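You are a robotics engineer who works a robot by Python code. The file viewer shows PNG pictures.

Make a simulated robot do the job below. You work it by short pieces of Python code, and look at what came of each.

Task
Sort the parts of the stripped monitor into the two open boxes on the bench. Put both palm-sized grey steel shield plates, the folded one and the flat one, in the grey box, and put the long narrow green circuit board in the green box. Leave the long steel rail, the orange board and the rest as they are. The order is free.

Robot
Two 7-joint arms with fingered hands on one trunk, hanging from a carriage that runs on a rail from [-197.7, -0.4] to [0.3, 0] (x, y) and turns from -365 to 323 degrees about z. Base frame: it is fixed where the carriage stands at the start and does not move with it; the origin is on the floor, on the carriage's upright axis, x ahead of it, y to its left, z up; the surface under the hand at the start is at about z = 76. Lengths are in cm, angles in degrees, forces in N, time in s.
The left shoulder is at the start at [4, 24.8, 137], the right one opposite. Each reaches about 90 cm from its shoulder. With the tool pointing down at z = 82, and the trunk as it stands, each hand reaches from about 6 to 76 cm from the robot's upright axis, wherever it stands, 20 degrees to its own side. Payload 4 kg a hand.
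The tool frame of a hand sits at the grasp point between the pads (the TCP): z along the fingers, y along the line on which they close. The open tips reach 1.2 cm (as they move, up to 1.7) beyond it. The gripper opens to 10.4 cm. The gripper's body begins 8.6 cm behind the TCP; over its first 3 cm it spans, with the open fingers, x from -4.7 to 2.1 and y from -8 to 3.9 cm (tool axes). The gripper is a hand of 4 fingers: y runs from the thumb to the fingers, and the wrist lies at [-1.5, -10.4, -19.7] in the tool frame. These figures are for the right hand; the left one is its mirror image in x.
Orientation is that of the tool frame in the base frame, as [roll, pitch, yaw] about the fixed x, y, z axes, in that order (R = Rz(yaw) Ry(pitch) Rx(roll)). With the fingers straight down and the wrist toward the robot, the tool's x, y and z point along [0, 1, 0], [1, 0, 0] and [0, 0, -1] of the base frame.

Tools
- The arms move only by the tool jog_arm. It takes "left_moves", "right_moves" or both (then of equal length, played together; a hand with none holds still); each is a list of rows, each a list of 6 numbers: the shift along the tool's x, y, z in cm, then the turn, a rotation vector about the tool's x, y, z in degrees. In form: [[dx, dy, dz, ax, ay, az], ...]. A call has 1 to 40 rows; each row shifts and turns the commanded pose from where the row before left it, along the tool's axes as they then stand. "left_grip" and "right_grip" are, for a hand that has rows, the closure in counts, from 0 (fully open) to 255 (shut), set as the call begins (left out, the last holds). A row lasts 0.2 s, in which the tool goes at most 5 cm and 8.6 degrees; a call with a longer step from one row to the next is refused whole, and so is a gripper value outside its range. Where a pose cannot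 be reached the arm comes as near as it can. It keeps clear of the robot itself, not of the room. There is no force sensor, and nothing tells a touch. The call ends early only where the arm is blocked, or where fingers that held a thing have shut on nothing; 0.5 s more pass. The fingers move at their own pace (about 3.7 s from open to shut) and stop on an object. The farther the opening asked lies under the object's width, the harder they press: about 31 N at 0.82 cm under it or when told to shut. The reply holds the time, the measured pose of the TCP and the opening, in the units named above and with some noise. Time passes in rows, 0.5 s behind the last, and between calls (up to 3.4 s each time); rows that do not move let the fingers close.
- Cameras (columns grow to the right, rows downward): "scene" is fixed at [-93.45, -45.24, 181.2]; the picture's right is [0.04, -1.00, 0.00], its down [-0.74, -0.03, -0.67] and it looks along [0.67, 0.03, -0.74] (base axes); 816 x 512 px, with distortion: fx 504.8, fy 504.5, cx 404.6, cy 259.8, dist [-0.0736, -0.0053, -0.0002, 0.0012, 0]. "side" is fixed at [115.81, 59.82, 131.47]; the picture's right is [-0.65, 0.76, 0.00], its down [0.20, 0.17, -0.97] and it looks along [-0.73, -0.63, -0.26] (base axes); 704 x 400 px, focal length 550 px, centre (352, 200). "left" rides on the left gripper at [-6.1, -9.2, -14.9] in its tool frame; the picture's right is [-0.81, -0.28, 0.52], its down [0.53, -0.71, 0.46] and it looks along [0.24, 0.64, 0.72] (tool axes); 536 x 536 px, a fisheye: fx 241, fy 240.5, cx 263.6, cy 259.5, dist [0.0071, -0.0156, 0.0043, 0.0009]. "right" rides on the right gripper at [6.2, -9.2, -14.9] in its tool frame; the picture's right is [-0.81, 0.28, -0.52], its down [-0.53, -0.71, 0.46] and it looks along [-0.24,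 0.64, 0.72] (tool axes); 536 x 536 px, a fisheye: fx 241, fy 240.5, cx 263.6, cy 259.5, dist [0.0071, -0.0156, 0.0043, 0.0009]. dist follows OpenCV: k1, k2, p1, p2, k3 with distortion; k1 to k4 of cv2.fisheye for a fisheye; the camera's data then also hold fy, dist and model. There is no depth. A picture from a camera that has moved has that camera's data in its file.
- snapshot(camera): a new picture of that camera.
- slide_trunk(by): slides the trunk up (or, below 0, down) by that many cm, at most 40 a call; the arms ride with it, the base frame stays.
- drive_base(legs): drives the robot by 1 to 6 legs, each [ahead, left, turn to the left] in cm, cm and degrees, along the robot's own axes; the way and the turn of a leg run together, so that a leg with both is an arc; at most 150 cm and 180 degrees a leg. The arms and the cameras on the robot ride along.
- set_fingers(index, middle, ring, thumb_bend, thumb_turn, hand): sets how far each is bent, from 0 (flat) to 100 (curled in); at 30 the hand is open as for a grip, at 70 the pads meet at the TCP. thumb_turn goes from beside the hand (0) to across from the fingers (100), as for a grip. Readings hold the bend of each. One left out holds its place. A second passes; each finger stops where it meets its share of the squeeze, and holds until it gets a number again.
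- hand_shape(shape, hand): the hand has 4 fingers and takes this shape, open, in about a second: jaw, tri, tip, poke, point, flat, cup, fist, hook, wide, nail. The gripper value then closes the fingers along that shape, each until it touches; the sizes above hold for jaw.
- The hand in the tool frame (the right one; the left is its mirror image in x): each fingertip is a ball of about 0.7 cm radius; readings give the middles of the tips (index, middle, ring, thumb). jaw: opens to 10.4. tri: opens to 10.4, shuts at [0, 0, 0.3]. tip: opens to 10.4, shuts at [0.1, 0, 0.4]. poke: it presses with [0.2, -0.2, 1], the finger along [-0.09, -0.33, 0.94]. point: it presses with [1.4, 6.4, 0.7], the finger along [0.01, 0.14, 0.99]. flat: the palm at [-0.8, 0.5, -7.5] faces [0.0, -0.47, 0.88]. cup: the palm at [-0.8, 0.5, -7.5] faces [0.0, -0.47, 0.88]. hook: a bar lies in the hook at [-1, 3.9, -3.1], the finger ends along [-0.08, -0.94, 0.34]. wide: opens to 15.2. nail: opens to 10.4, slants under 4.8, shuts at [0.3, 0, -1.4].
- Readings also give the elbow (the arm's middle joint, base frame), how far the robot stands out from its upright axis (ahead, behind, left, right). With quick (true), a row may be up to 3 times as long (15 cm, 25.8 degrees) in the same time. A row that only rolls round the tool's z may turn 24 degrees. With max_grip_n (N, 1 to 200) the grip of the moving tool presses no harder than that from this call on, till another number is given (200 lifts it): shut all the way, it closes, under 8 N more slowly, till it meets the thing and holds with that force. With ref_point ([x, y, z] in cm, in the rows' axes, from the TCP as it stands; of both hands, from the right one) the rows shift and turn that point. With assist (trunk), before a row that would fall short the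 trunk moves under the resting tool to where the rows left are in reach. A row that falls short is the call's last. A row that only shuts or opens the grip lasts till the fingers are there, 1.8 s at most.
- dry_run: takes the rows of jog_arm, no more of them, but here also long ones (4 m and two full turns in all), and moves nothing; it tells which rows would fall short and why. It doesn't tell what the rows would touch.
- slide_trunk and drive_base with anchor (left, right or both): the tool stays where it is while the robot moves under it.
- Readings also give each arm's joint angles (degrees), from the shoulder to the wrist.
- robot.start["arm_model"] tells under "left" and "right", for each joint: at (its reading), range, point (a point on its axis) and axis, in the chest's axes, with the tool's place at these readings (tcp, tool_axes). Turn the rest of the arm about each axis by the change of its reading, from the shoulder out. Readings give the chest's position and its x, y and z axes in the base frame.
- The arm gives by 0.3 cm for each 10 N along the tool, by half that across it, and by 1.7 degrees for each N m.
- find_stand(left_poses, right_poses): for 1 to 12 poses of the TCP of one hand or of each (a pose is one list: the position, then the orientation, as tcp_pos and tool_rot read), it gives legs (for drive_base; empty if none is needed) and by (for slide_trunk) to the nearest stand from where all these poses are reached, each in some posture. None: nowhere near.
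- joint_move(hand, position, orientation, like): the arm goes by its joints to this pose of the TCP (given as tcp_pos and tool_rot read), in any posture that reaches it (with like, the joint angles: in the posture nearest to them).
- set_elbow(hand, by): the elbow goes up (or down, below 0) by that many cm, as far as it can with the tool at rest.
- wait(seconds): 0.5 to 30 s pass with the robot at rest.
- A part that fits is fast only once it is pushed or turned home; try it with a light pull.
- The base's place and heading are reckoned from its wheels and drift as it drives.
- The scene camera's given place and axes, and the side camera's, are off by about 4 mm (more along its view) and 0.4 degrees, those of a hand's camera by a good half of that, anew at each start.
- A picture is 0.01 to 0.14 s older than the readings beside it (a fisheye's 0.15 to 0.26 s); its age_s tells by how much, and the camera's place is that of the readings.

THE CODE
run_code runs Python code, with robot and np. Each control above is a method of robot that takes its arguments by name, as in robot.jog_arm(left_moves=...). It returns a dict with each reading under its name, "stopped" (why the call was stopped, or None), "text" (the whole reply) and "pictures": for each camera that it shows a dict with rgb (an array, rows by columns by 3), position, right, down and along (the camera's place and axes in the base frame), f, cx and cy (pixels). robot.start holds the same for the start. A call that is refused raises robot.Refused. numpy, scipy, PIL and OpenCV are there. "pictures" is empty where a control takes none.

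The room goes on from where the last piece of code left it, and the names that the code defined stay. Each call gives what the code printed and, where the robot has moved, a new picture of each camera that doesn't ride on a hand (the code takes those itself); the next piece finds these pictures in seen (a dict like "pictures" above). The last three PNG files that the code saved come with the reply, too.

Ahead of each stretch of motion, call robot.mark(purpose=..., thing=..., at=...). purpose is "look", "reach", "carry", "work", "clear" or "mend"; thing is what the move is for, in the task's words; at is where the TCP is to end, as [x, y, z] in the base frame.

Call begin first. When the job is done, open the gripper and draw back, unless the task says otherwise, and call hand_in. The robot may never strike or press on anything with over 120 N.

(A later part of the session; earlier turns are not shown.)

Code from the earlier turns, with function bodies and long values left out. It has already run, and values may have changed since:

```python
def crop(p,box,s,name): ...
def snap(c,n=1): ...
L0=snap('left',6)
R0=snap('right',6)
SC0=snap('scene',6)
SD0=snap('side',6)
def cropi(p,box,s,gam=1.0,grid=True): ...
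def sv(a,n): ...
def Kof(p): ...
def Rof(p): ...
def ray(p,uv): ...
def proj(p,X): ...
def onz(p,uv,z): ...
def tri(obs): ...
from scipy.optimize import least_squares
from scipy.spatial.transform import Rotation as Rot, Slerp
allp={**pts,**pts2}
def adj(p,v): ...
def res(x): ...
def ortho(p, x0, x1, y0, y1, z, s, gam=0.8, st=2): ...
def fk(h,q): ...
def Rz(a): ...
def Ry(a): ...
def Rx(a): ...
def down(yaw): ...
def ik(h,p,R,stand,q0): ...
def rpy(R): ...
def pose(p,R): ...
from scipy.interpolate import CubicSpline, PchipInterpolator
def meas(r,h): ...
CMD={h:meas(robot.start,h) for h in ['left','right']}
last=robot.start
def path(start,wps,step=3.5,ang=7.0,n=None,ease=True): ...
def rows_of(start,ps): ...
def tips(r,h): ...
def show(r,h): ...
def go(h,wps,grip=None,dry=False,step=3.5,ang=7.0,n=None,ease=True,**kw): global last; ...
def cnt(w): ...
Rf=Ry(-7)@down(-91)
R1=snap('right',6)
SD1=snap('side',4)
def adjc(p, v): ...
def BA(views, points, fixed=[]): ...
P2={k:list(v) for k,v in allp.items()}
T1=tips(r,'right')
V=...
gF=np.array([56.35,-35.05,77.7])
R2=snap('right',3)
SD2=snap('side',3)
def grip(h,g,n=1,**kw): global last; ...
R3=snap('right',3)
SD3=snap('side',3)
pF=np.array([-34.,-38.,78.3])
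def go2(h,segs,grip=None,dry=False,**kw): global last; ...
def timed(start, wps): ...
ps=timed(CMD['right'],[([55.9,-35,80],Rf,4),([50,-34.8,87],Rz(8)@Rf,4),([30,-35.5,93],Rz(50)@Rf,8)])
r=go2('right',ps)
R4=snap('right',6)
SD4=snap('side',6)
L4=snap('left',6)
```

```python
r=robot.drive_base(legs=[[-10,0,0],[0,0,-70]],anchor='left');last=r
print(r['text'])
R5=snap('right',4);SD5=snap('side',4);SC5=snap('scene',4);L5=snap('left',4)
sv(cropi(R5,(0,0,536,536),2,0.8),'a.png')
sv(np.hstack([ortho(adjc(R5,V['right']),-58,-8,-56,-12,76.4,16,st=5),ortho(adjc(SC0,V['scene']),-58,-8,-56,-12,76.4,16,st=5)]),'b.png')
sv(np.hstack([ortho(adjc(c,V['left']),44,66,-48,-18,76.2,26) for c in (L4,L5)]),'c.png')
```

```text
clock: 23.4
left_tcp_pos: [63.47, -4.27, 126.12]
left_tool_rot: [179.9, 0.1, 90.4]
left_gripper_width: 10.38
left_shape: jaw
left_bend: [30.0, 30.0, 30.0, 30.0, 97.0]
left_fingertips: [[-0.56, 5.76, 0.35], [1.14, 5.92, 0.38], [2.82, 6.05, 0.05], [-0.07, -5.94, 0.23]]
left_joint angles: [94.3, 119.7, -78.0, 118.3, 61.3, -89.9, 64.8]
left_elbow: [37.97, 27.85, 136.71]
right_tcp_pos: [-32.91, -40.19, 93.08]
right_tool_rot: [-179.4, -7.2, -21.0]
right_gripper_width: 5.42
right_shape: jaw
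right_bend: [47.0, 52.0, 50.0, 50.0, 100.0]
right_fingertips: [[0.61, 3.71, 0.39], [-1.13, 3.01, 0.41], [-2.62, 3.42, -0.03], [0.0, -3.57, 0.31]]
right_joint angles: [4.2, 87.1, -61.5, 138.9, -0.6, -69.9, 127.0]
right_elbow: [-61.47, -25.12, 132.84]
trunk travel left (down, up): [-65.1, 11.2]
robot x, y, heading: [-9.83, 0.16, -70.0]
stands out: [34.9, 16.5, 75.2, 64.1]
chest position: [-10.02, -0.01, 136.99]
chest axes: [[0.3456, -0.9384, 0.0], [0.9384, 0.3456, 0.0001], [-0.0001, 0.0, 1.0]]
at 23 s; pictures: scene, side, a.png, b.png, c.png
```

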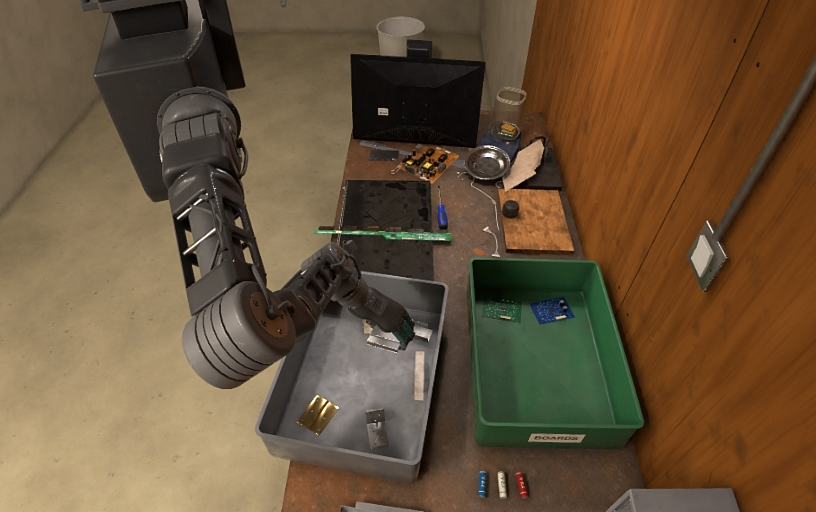

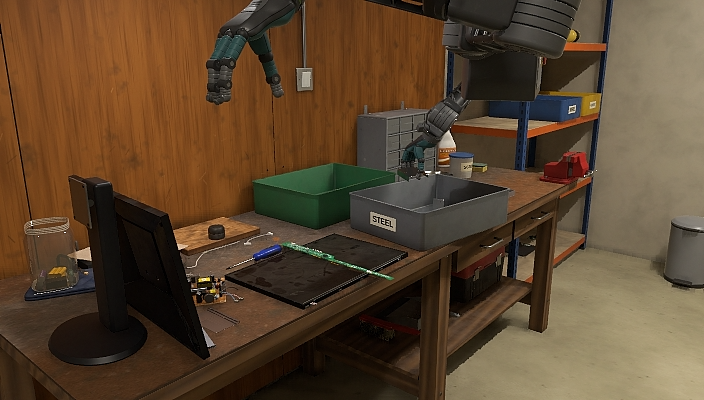

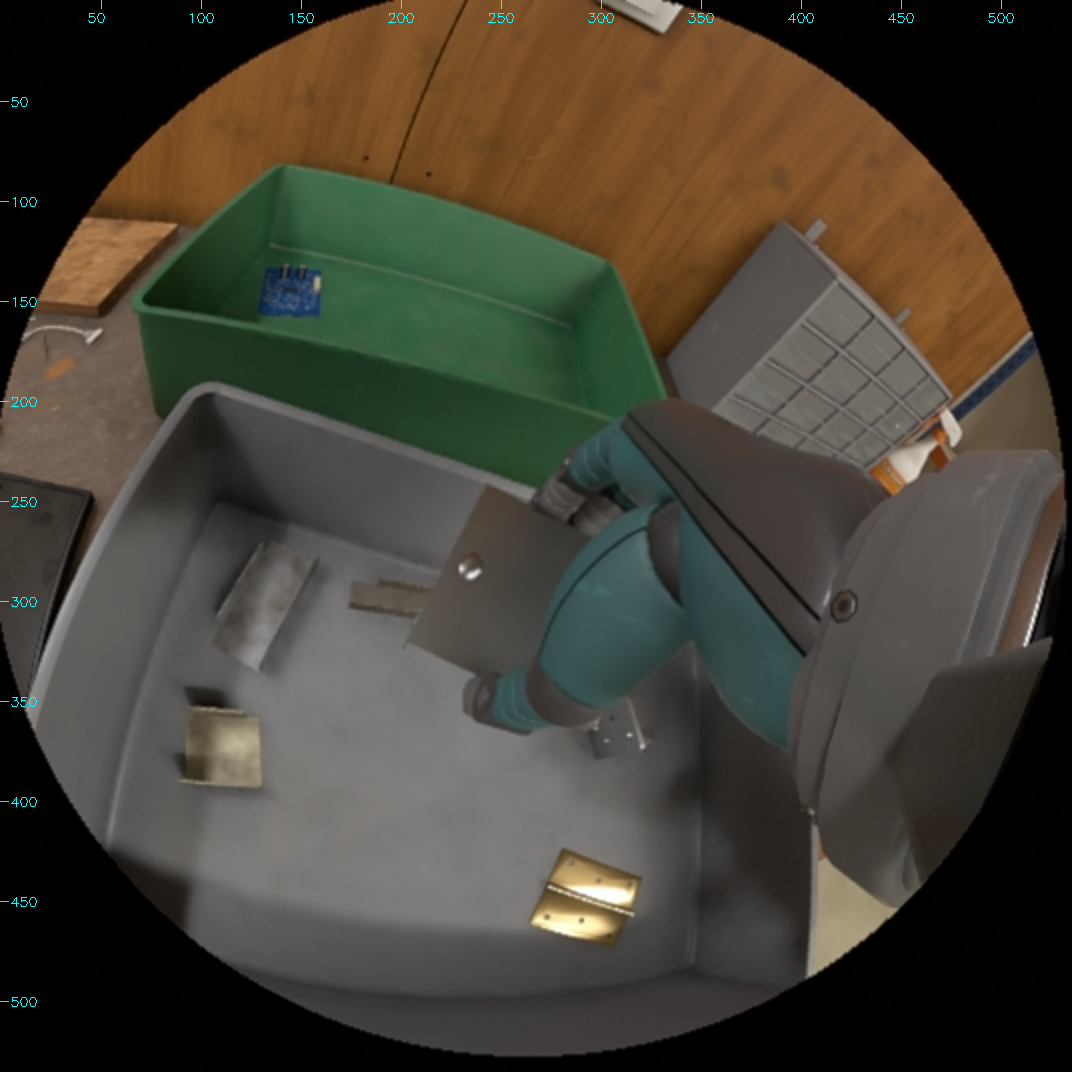

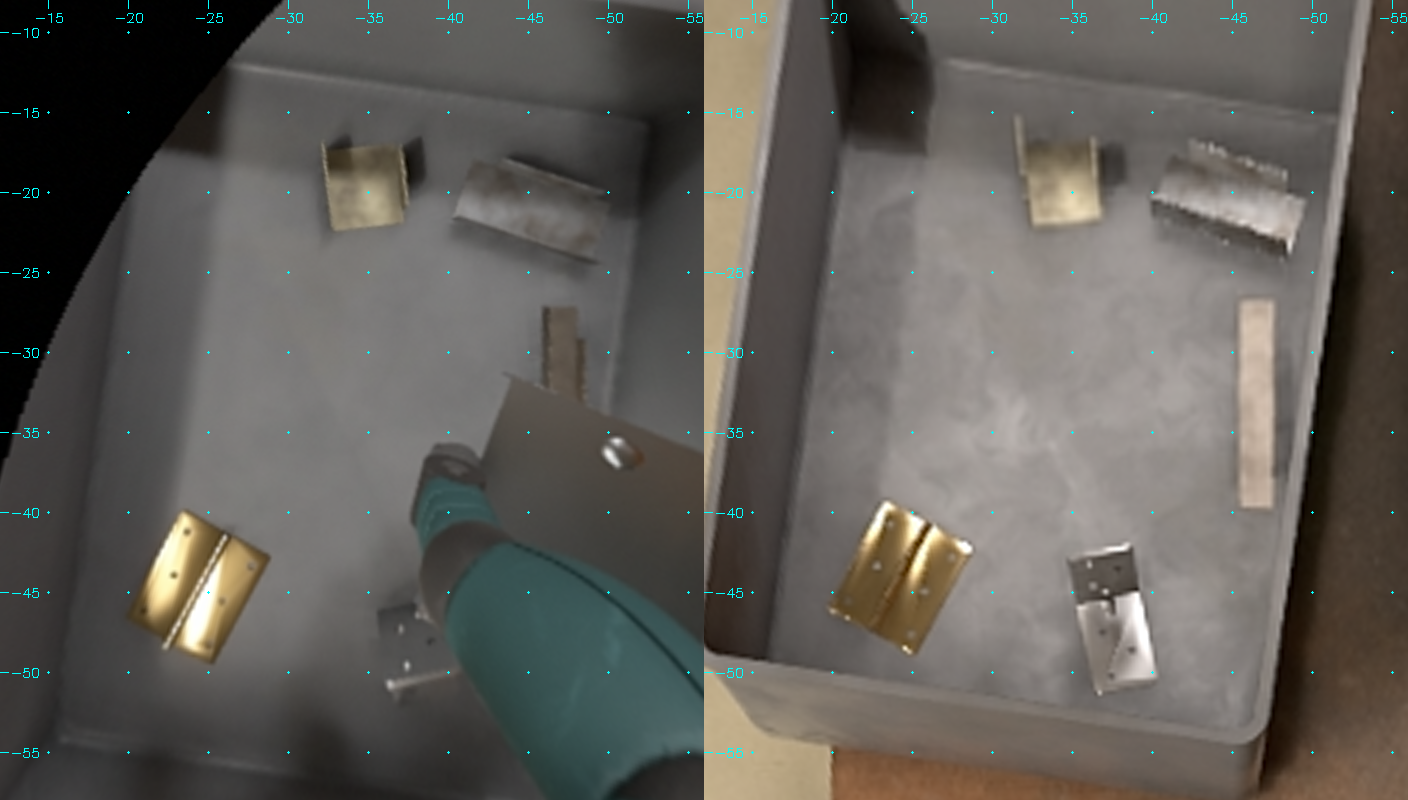

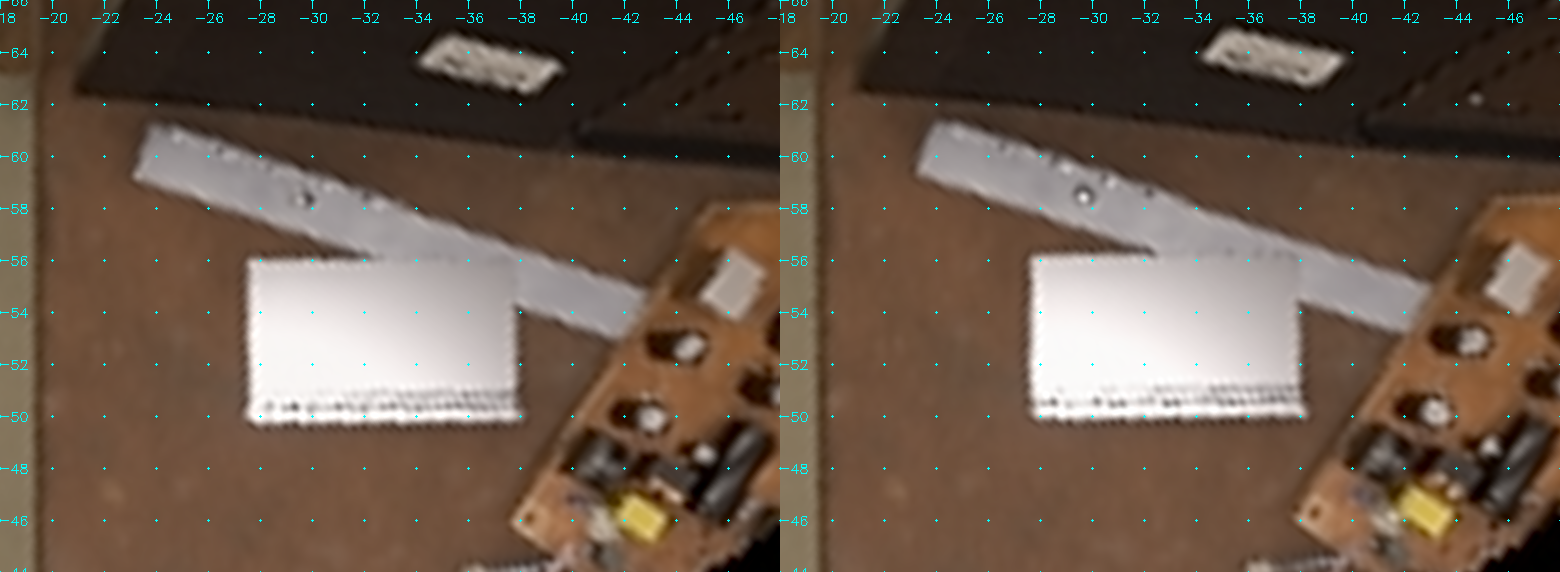

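```python
CMD={h:meas(last,h) for h in ['left','right']}
Rc=lambda p:adjc(p,V['right']);Lc=lambda p:adjc(p,V['left']);Sc=lambda p:adjc(p,V['scene']);Dc=lambda p:adjc(p,V['side'])
print(tri([(Rc(R5),(281,423.5)),(Sc(SC0),(317,394))]),tri([(Rc(R5),(320.5,438)),(Sc(SC0),(339,406.5))]),tri([(Rc(R5),(130.5,392.5)),(Sc(SC0),(363.5,333))]))
Rp=Rz(-14)@Rf
pF=np.array([-35,-37.8,78.2])
robot.mark(purpose='carry',thing='folded steel shield plate',at=pF.tolist())
r=go2('right',timed(CMD['right'],[([-34.9,-37.9,80.5],Rp,5),(pF,Rp,3)]))
R6=snap('right',3);SC6=snap('scene',3)
sv(np.hstack([cropi(R5,(180,220,330,400),5,0.8),cropi(R6,(180,220,330,400),5,0.8)]),'a.png')
sv(cropi(SC6,(330,320,440,420),8,0.8),'b.png')
```

```text
(array([-41.2 , -26.82,  80.22]), [[4.2, 18.1], [11.8, 0.6]]) (array([-44.85, -28.32,  82.6 ]), [[-1.5, -10.4], [-6.7, -1.3]]) (array([-22.49, -32.71,  77.04]), [[0.2, 1.1], [0.5, -0.1]])
rows 8 max 3.56 1.76
stopped None t 25.3 | tcp [-34.94, -37.73, 78.21] [-179.9, -6.7, -15.1] cmd [-35.  -37.8  78.2] [-179.88, -7.0, -15.01] w 5.4
  q [-3.1, 70.8, -67.1, 114.0, -20.3, -57.7, 130.9] elbow [-59.56, -23.16, 123.71] chest [-10.03, -0.01, 136.99] [-9.83, 0.16, -70.0] bend [47.0, 52.0, 50.0, 50.0, 100.0]
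  tips tool [[0.61, 3.71, 0.39], [-1.13, 3.01, 0.41], [-2.62, 3.42, -0.03], [0.0, -3.57, 0.31]] 
  tips base [[-35.28, -41.48, 77.89], [-36.76, -40.36, 77.67], [-38.35, -40.35, 77.93], [-33.98, -34.29, 77.91]]
at 25 s; pictures: scene, side, a.png, b.png
```

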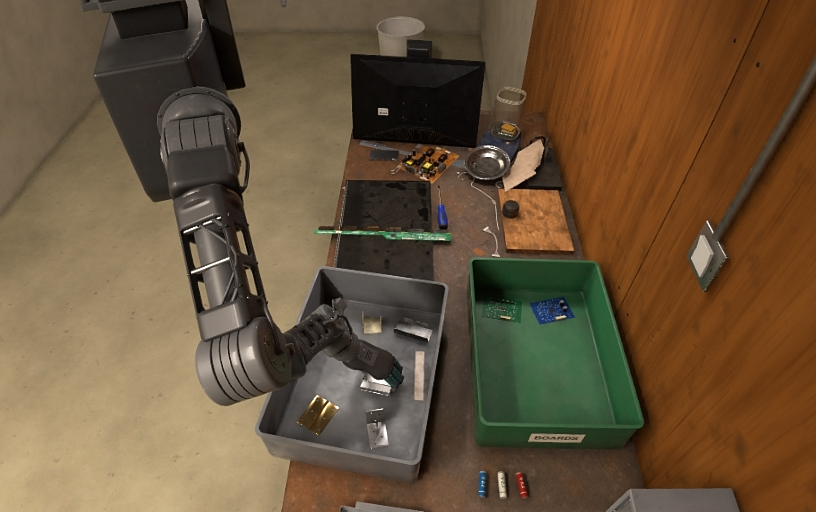

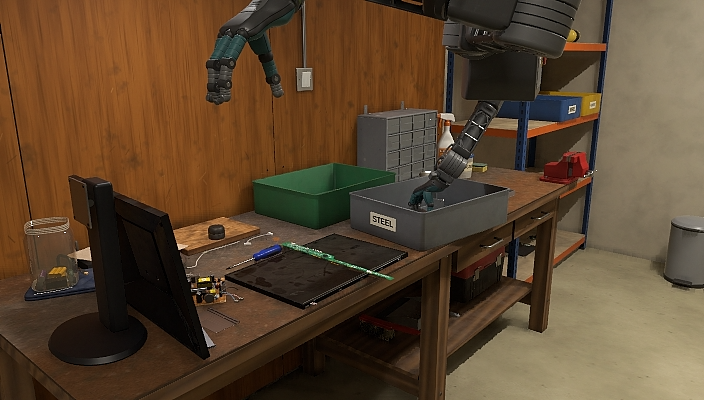

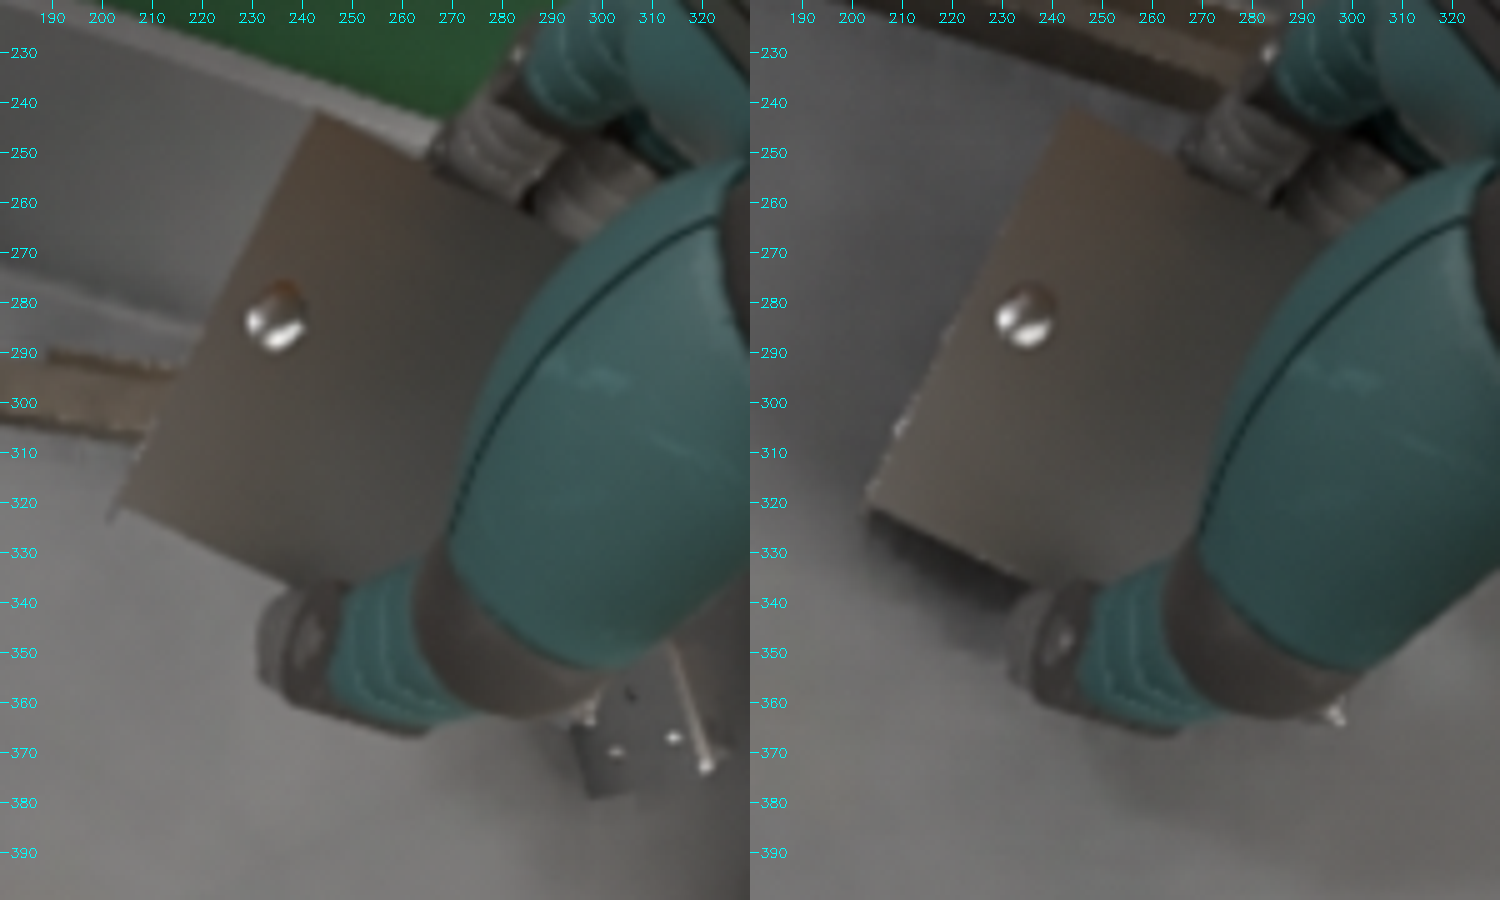

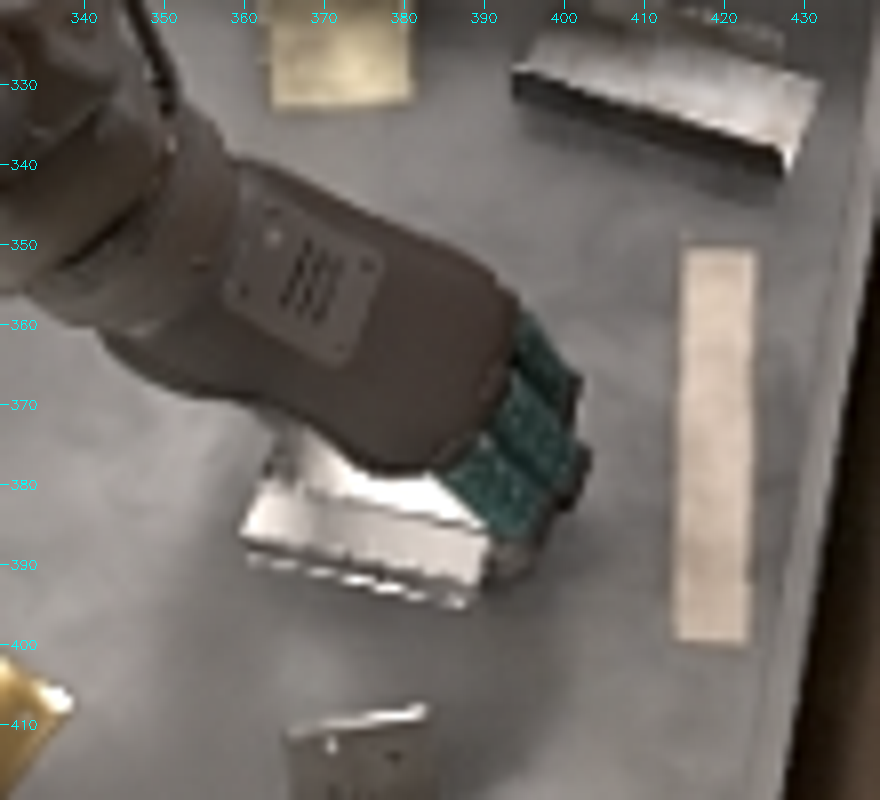

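```python
robot.mark(purpose='clear',thing='folded steel shield plate',at=[-34.9,-37.8,83])
r=grip('right',cnt(8.8))
R7=snap('right',2)
gB=np.array([11.75,-37.9,77.3]);Rb=down(-0.6)
ps=timed(CMD['right'],[([-35,-37.8,82.5],Rp,3),([-27,-38.5,93],down(-80),5),([-8,-39,97],down(-38),6),([11.2,-37.9,98],Rb,7)])
if r['right_gripper_width']>8.3:
    go2('right',ps,dry=True)
sv(cropi(R7,(180,220,330,400),5,0.8),'a.png')
```

```text
stopped None t 26.5 | tcp [-34.93, -37.78, 78.25] [-179.9, -6.7, -15.1] cmd [-35.  -37.8  78.2] [-179.88, -7.0, -15.01] w 8.81
  q [-3.0, 70.9, -67.1, 114.0, -20.2, -57.7, 130.8] elbow [-59.56, -23.16, 123.71] chest [-10.03, -0.01, 136.99] [-9.83, 0.16, -70.0] bend [36.0, 36.0, 36.0, 36.0, 98.0]
  tips tool [[0.54, 5.09, 0.36], [-1.09, 4.99, 0.43], [-2.84, 5.13, 0.07], [-0.06, -5.33, 0.3]] 
  tips base [[-35.7, -42.84, 77.95], [-37.23, -42.33, 77.69], [-38.98, -42.0, 77.84], [-33.57, -32.63, 77.95]]
rows 21 max 3.64 7.45
every row is in reach
right fingertips at the last pose, as now bent (base frame): [[16.4, -37.3, 97.6], [16.4, -39.0, 97.6], [16.4, -40.7, 97.9], [6.0, -37.8, 97.7]]
at 27 s; pictures: scene, side, a.png
```

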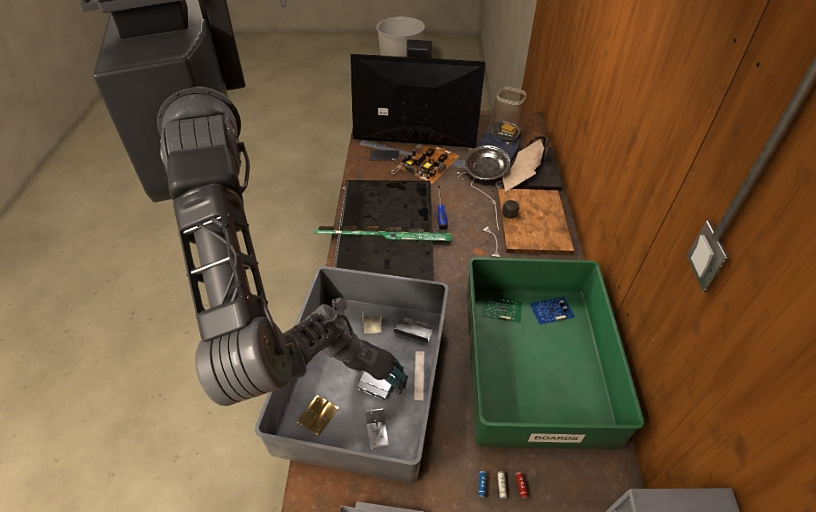

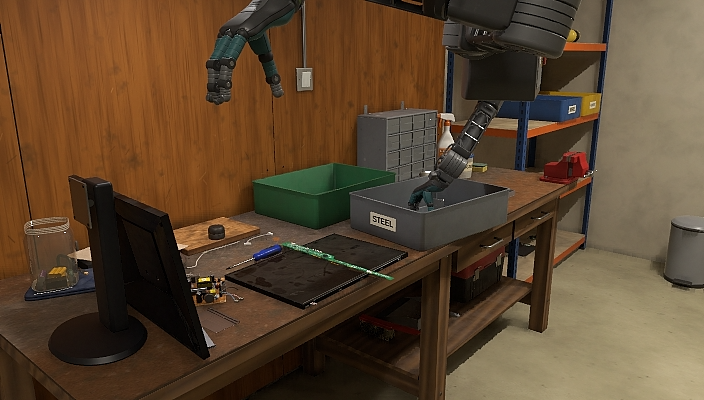

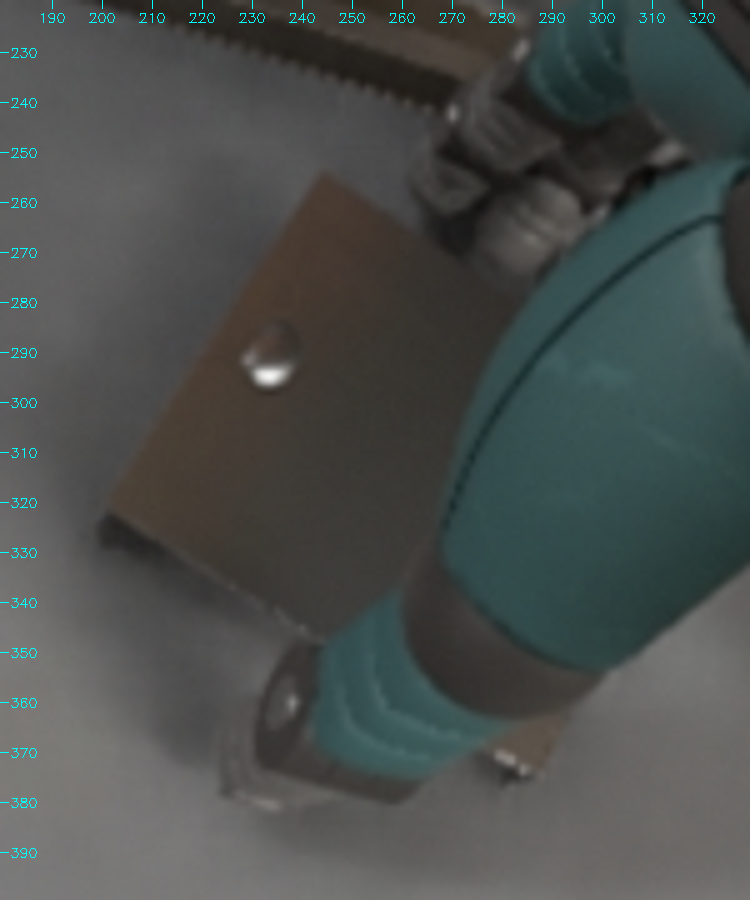

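```python
robot.mark(purpose='reach',thing='long narrow green circuit board',at=gB.tolist())
r=go2('right',ps)
R8=snap('right',4)
if not r['stopped']:
    r=robot.hand_shape(shape='nail',hand='right');last=r;show(r,'right')
    SD8=snap('side',4)
    z0=r['chest position'][2]
    r=robot.slide_trunk(by=-13);last=r
    dz=r['chest position'][2]-z0
    CMD={h:(CMD[h][0]+[0,0,dz],CMD[h][1]) for h in CMD}
    show(r,'right');show(r,'left')
R9=snap('right',5);SD9=snap('side',4)
sv(cropi(R9,(0,0,536,536),2,0.8),'a.png')
sv(np.vstack([ortho(Rc(c),4,20,-58,-12,77.5,28) for c in (R8,R9)]),'b.png')
sv(cropi(SD9,(280,160,390,280),8,0.7),'c.png')
```

```text
rows 21 max 3.64 7.45
stopped None t 31.2 | tcp [11.3, -37.86, 97.91] [-179.9, 0.4, 89.3] cmd [ 11.2 -37.9  98. ] [180.0, 0.0, 89.4] w 8.7
  q [47.9, 25.5, -74.3, 104.3, 50.3, -57.4, 3.4] elbow [-34.57, -37.85, 117.08] chest [-9.93, -0.04, 136.8] [-9.83, 0.16, -70.0] bend [36.0, 36.0, 36.0, 37.0, 98.0]
  tips tool [[0.54, 5.09, 0.36], [-1.09, 4.99, 0.43], [-2.84, 5.13, 0.07], [-0.01, -5.2, 0.29]] 
  tips base [[16.4, -37.38, 97.54], [16.28, -39.01, 97.48], [16.39, -40.76, 97.85], [6.1, -37.81, 97.63]]
stopped None t 32.1 | tcp [11.3, -37.85, 97.9] [179.9, 0.2, 89.2] cmd [ 11.2 -37.9  98. ] [180.0, 0.0, 89.4] w 9.63
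  q [47.8, 25.5, -74.3, 104.3, 50.2, -57.3, 3.5] elbow [-34.57, -37.85, 117.08] chest [-9.93, -0.04, 136.8] [-9.83, 0.16, -70.0] bend [32.0, 91.0, 92.0, 30.0, 97.0]
  tips tool [[0.05, 5.81, 0.23], [-0.99, -0.4, -4.41], [-2.47, -0.67, -5.13], [-0.01, -5.93, 0.23]] 
  tips base [[17.11, -37.88, 97.68], [10.88, -38.82, 102.31], [10.59, -40.29, 103.04], [5.37, -37.78, 97.66]]
stopped None t 34.4 | tcp [11.28, -37.93, 85.1] [179.9, 0.2, 89.2] cmd [ 11.2  -37.9   85.28] [180.0, 0.0, 89.4] w 10.39
  q [48.4, 25.7, -75.0, 104.2, 50.4, -56.8, 3.9] elbow [-34.4, -38.26, 104.42] chest [-9.85, 0.02, 124.08] [-9.83, 0.16, -70.0] bend [30.0, 93.0, 95.0, 30.0, 97.0]
  tips tool [[0.05, 5.81, 0.23], [-0.91, -0.38, -4.71], [-2.51, -0.64, -5.49], [-0.01, -5.93, 0.23]] 
  tips base [[17.09, -37.96, 84.88], [10.88, -38.82, 89.81], [10.6, -40.41, 90.6], [5.35, -37.86, 84.86]]
stopped None t 34.4 | tcp [63.45, -4.28, 113.16] [179.9, 0.1, 90.4] cmd [ 63.47  -4.27 113.4 ] [179.9, 0.1, 90.4] w 10.38
  q [94.6, 119.7, -78.3, 118.4, 61.2, -89.9, 64.8] elbow [37.86, 27.83, 123.76] chest [-9.85, 0.02, 124.08] [-9.83, 0.16, -70.0] bend [30.0, 30.0, 30.0, 30.0, 97.0]
  tips tool [[-0.56, 5.76, 0.35], [1.14, 5.92, 0.38], [2.82, 6.05, 0.05], [-0.07, -5.94, 0.23]] 
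  tips base [[69.21, -4.8, 112.82], [69.36, -3.1, 112.79], [69.48, -1.42, 113.12], [57.51, -4.39, 112.92]]
at 34 s; pictures: scene, side, a.png, b.png, c.png
```

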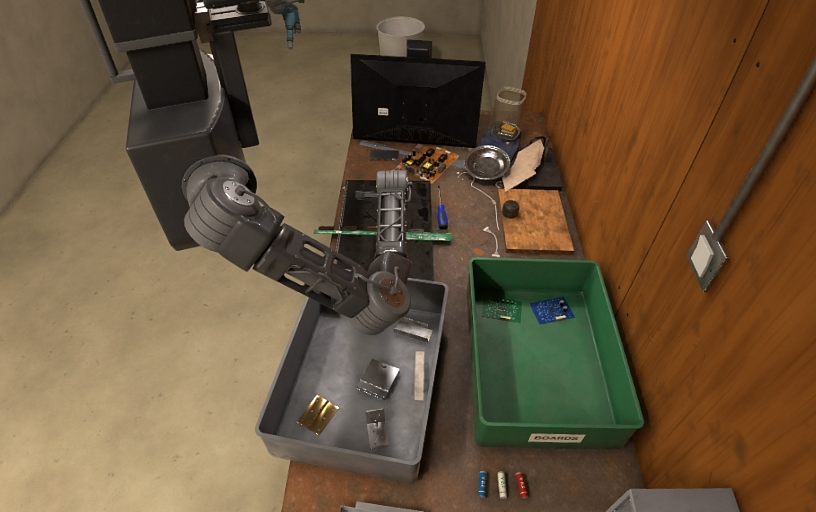

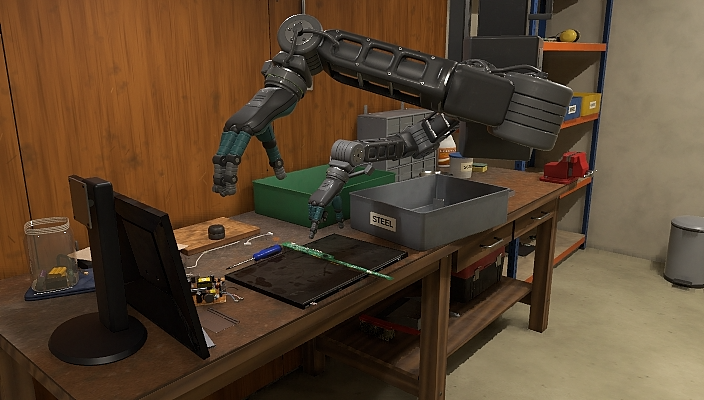

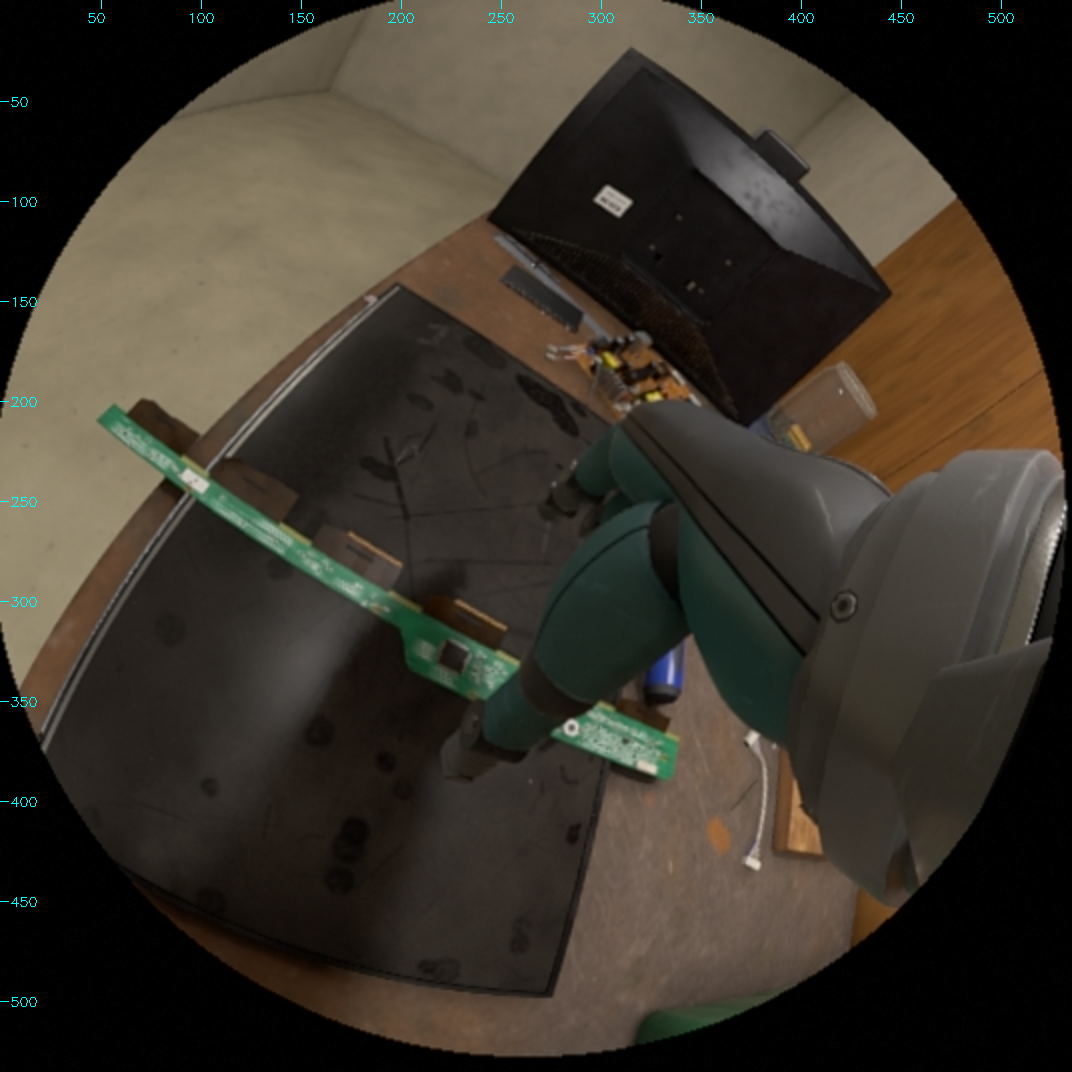

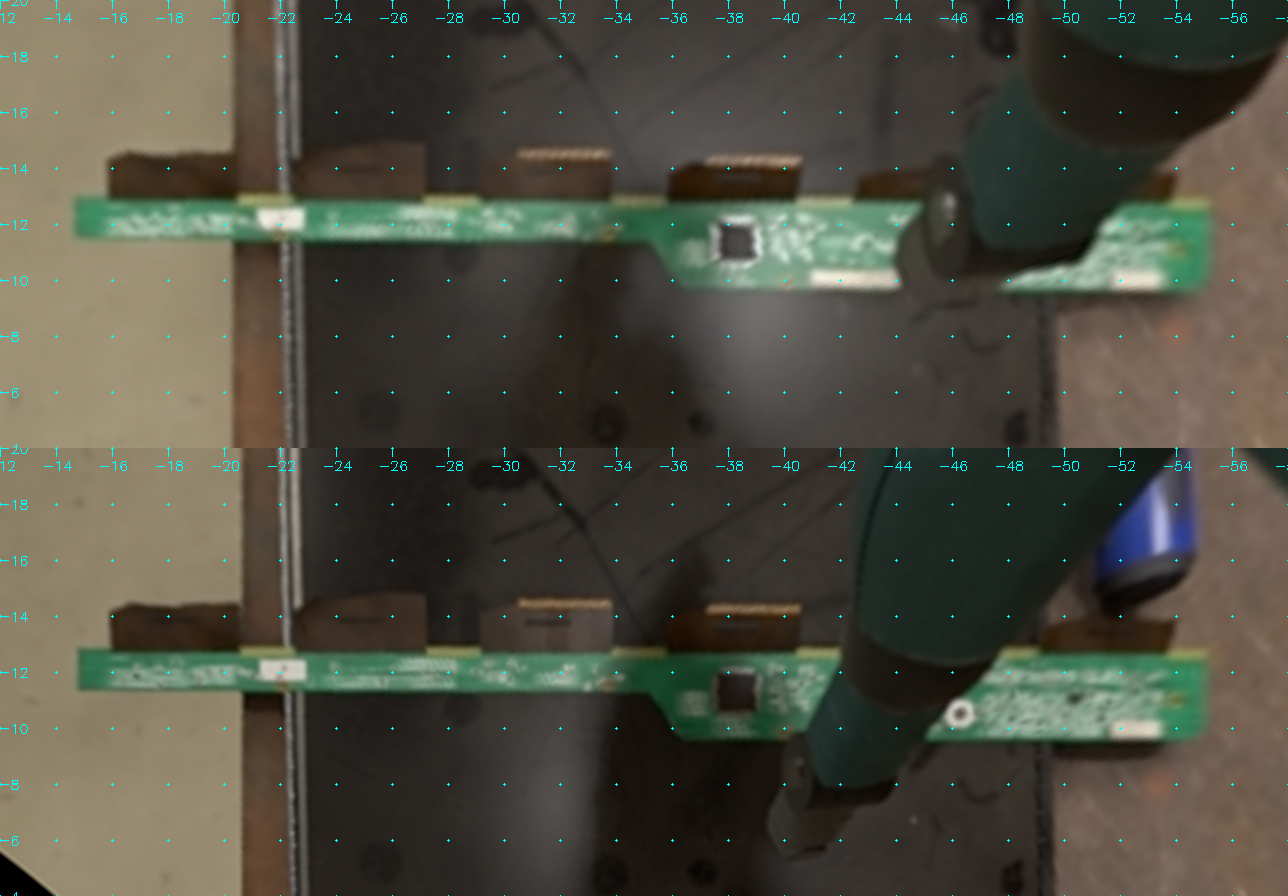

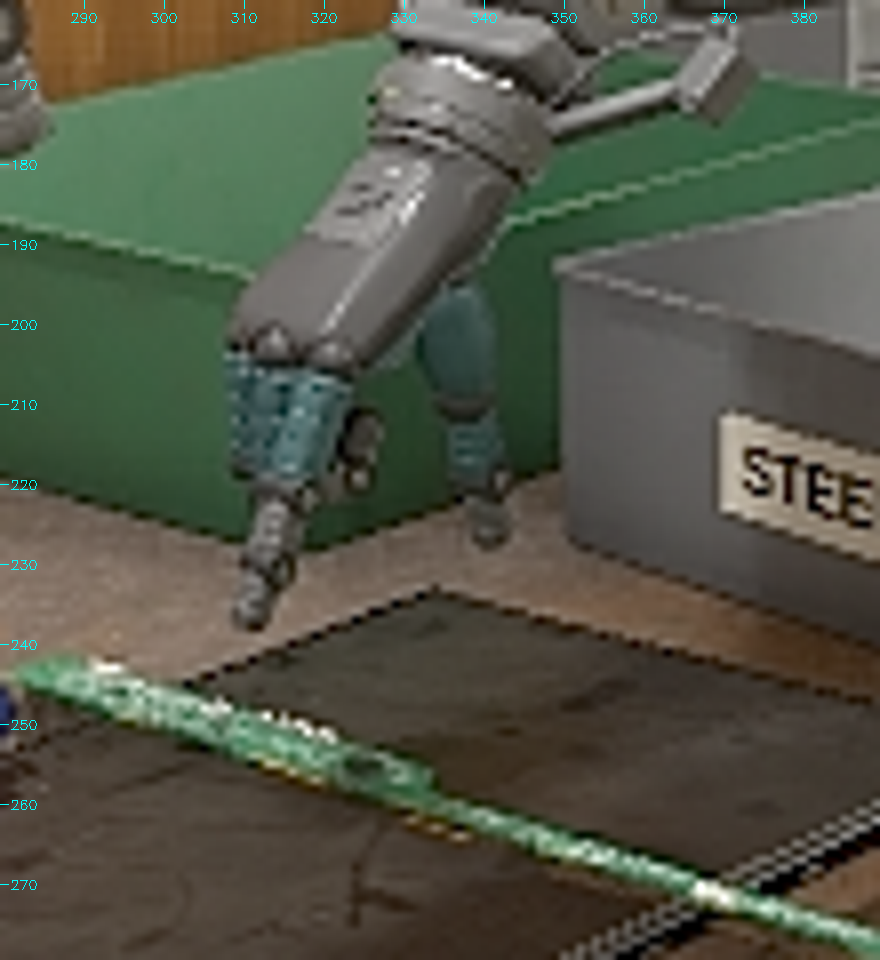

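```python
Rb=down(0)
r=go2('right',timed(CMD['right'],[([11.75,-38.75,79.3],Rb,8)]),grip=cnt(5.3),max_grip_n=200)
R10=snap('right',6);SD10=snap('side',6)
sv(cropi(R10,(180,210,340,380),6,0.6),'a.png')
sv(ortho(Rc(R10),4,20,-50,-26,77.5,45,st=1),'b.png')
sv(cropi(SD10,(295,205,360,275),14,0.6),'c.png')
print(proj(Rc(R10),tips(r,'right')),proj(Dc(SD10),tips(r,'right')))
```

```text
rows 8 max 1.11 0.11
stopped None t 36.4 | tcp [11.92, -38.84, 78.89] [-180.0, 0.2, 90.2] cmd [ 11.75 -38.75  79.3 ] [-180.0, 0.0, 90.0] w 5.32
  q [45.3, 23.2, -77.2, 95.0, 50.3, -49.9, -2.3] elbow [-33.25, -36.94, 102.64] chest [-9.84, 0.02, 124.08] [-9.83, 0.16, -70.0] bend [55.0, 93.0, 95.0, 38.0, 100.0]
  tips tool [[0.01, 3.33, -0.99], [-0.96, -0.41, -4.77], [-2.51, -0.69, -5.66], [-0.03, -3.46, -1.09]] 
  tips base [[15.25, -38.81, 79.88], [11.51, -39.78, 83.66], [11.24, -41.33, 84.56], [8.46, -38.88, 79.98]]
[[279.24 268.21]
 [311.06 293.97]
 [337.25 303.96]
 [256.62 342.13]] [[314.55 251.13]
 [321.23 233.83]
 [317.81 229.38]
 [331.29 244.33]]
at 36 s; pictures: scene, side, a.png, b.png, c.png
```

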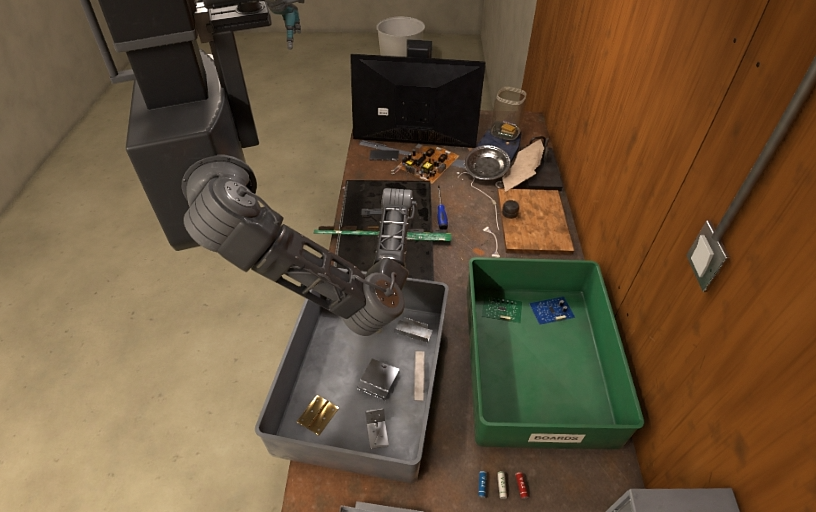

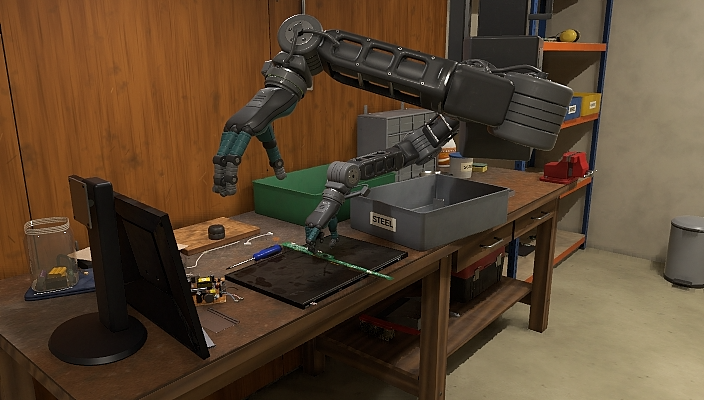

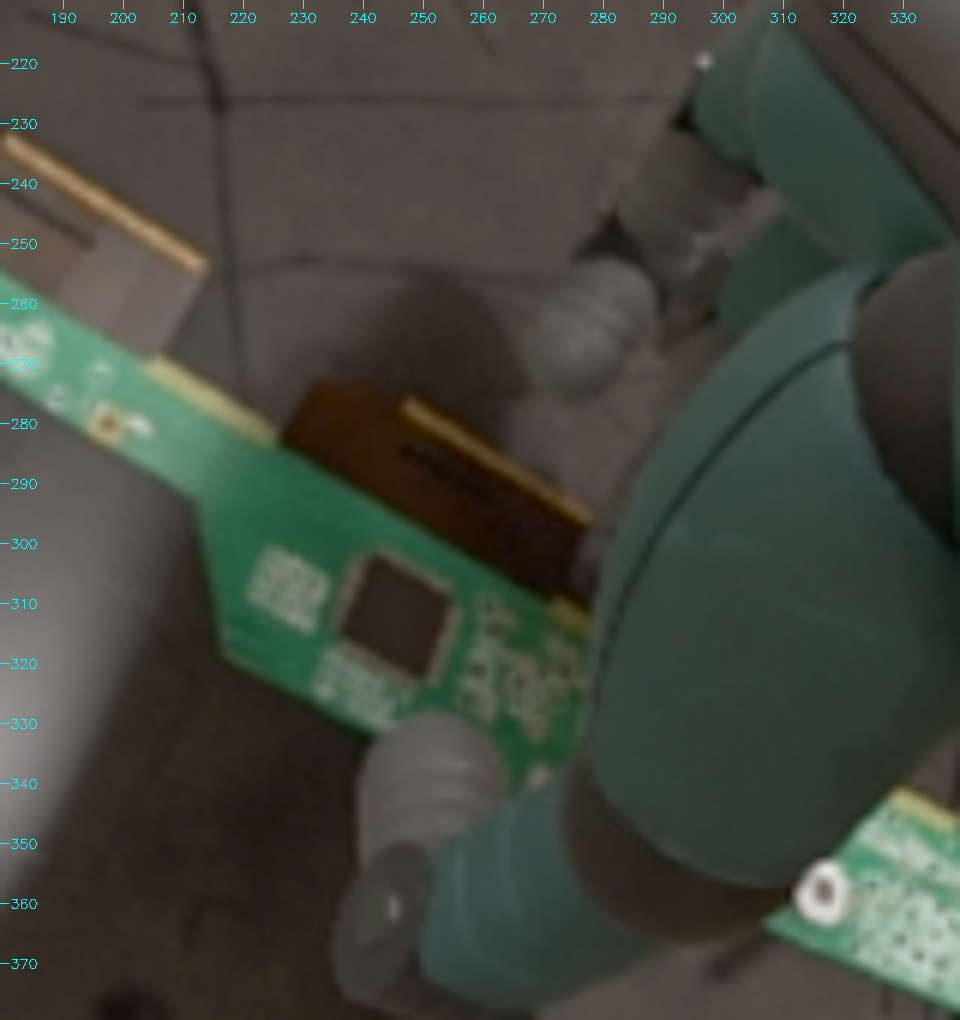

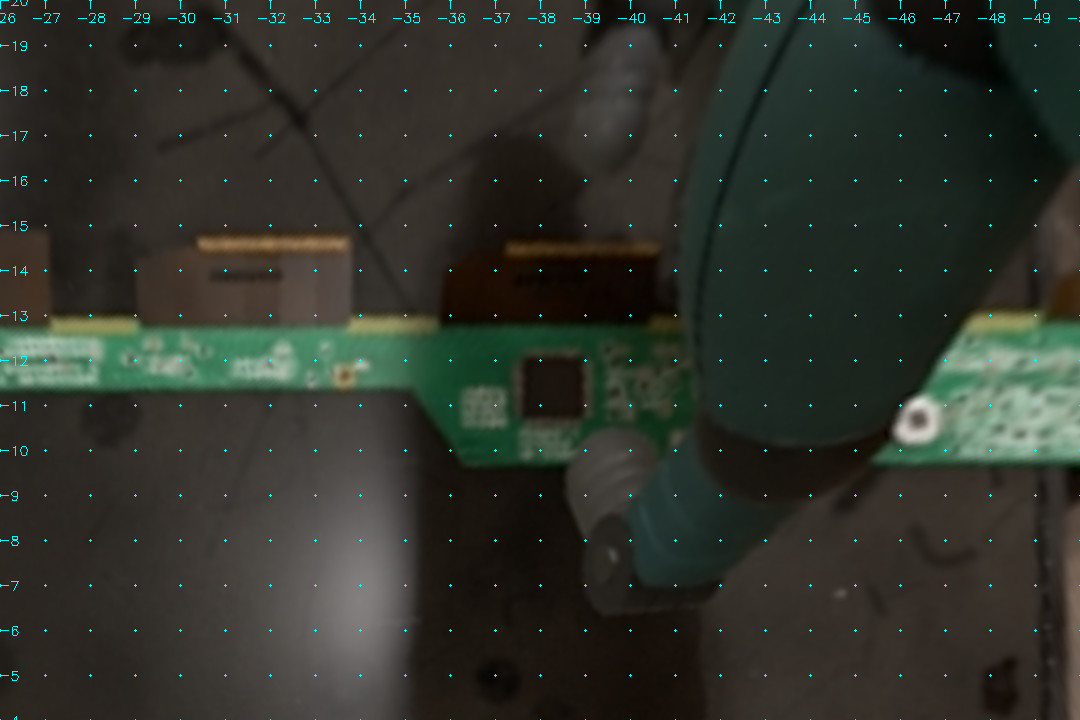

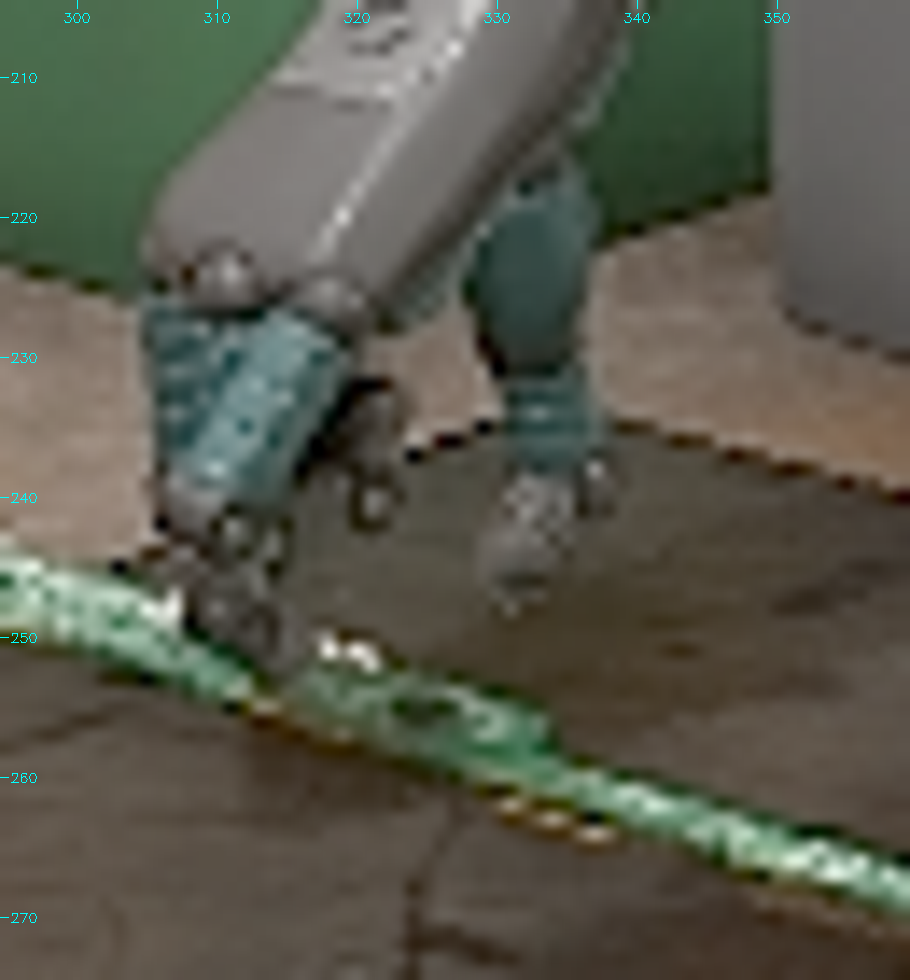

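```python
CMD['right']=(meas(last,'right')[0],CMD['right'][1])
r=go2('right',timed(CMD['right'],[([11.95,-38.7,76.95],Rb,4)]))
R11=snap('right',6);SD11=snap('side',6)
sv(cropi(R11,(180,210,340,380),6,0.6),'a.png')
sv(cropi(SD11,(295,205,360,275),14,0.6),'c.png')
```

```text
rows 4 max 0.67 0.0
stopped None t 37.4 | tcp [11.88, -38.62, 77.05] [179.9, 0.1, 90.2] cmd [ 11.95 -38.7   76.95] [-180.0, 0.0, 90.0] w 5.32
  q [44.1, 22.4, -77.8, 92.6, 49.7, -47.9, -3.4] elbow [-33.01, -36.43, 102.24] chest [-9.85, 0.02, 124.08] [-9.83, 0.16, -70.0] bend [56.0, 93.0, 95.0, 38.0, 100.0]
  tips tool [[0.09, 3.29, -1.04], [-0.88, -0.46, -4.7], [-2.51, -0.69, -5.66], [-0.03, -3.46, -1.09]] 
  tips base [[15.17, -38.52, 78.1], [11.41, -39.49, 81.75], [11.19, -41.12, 82.71], [8.42, -38.66, 78.13]]
at 37 s; pictures: scene, side, a.png, c.png
```

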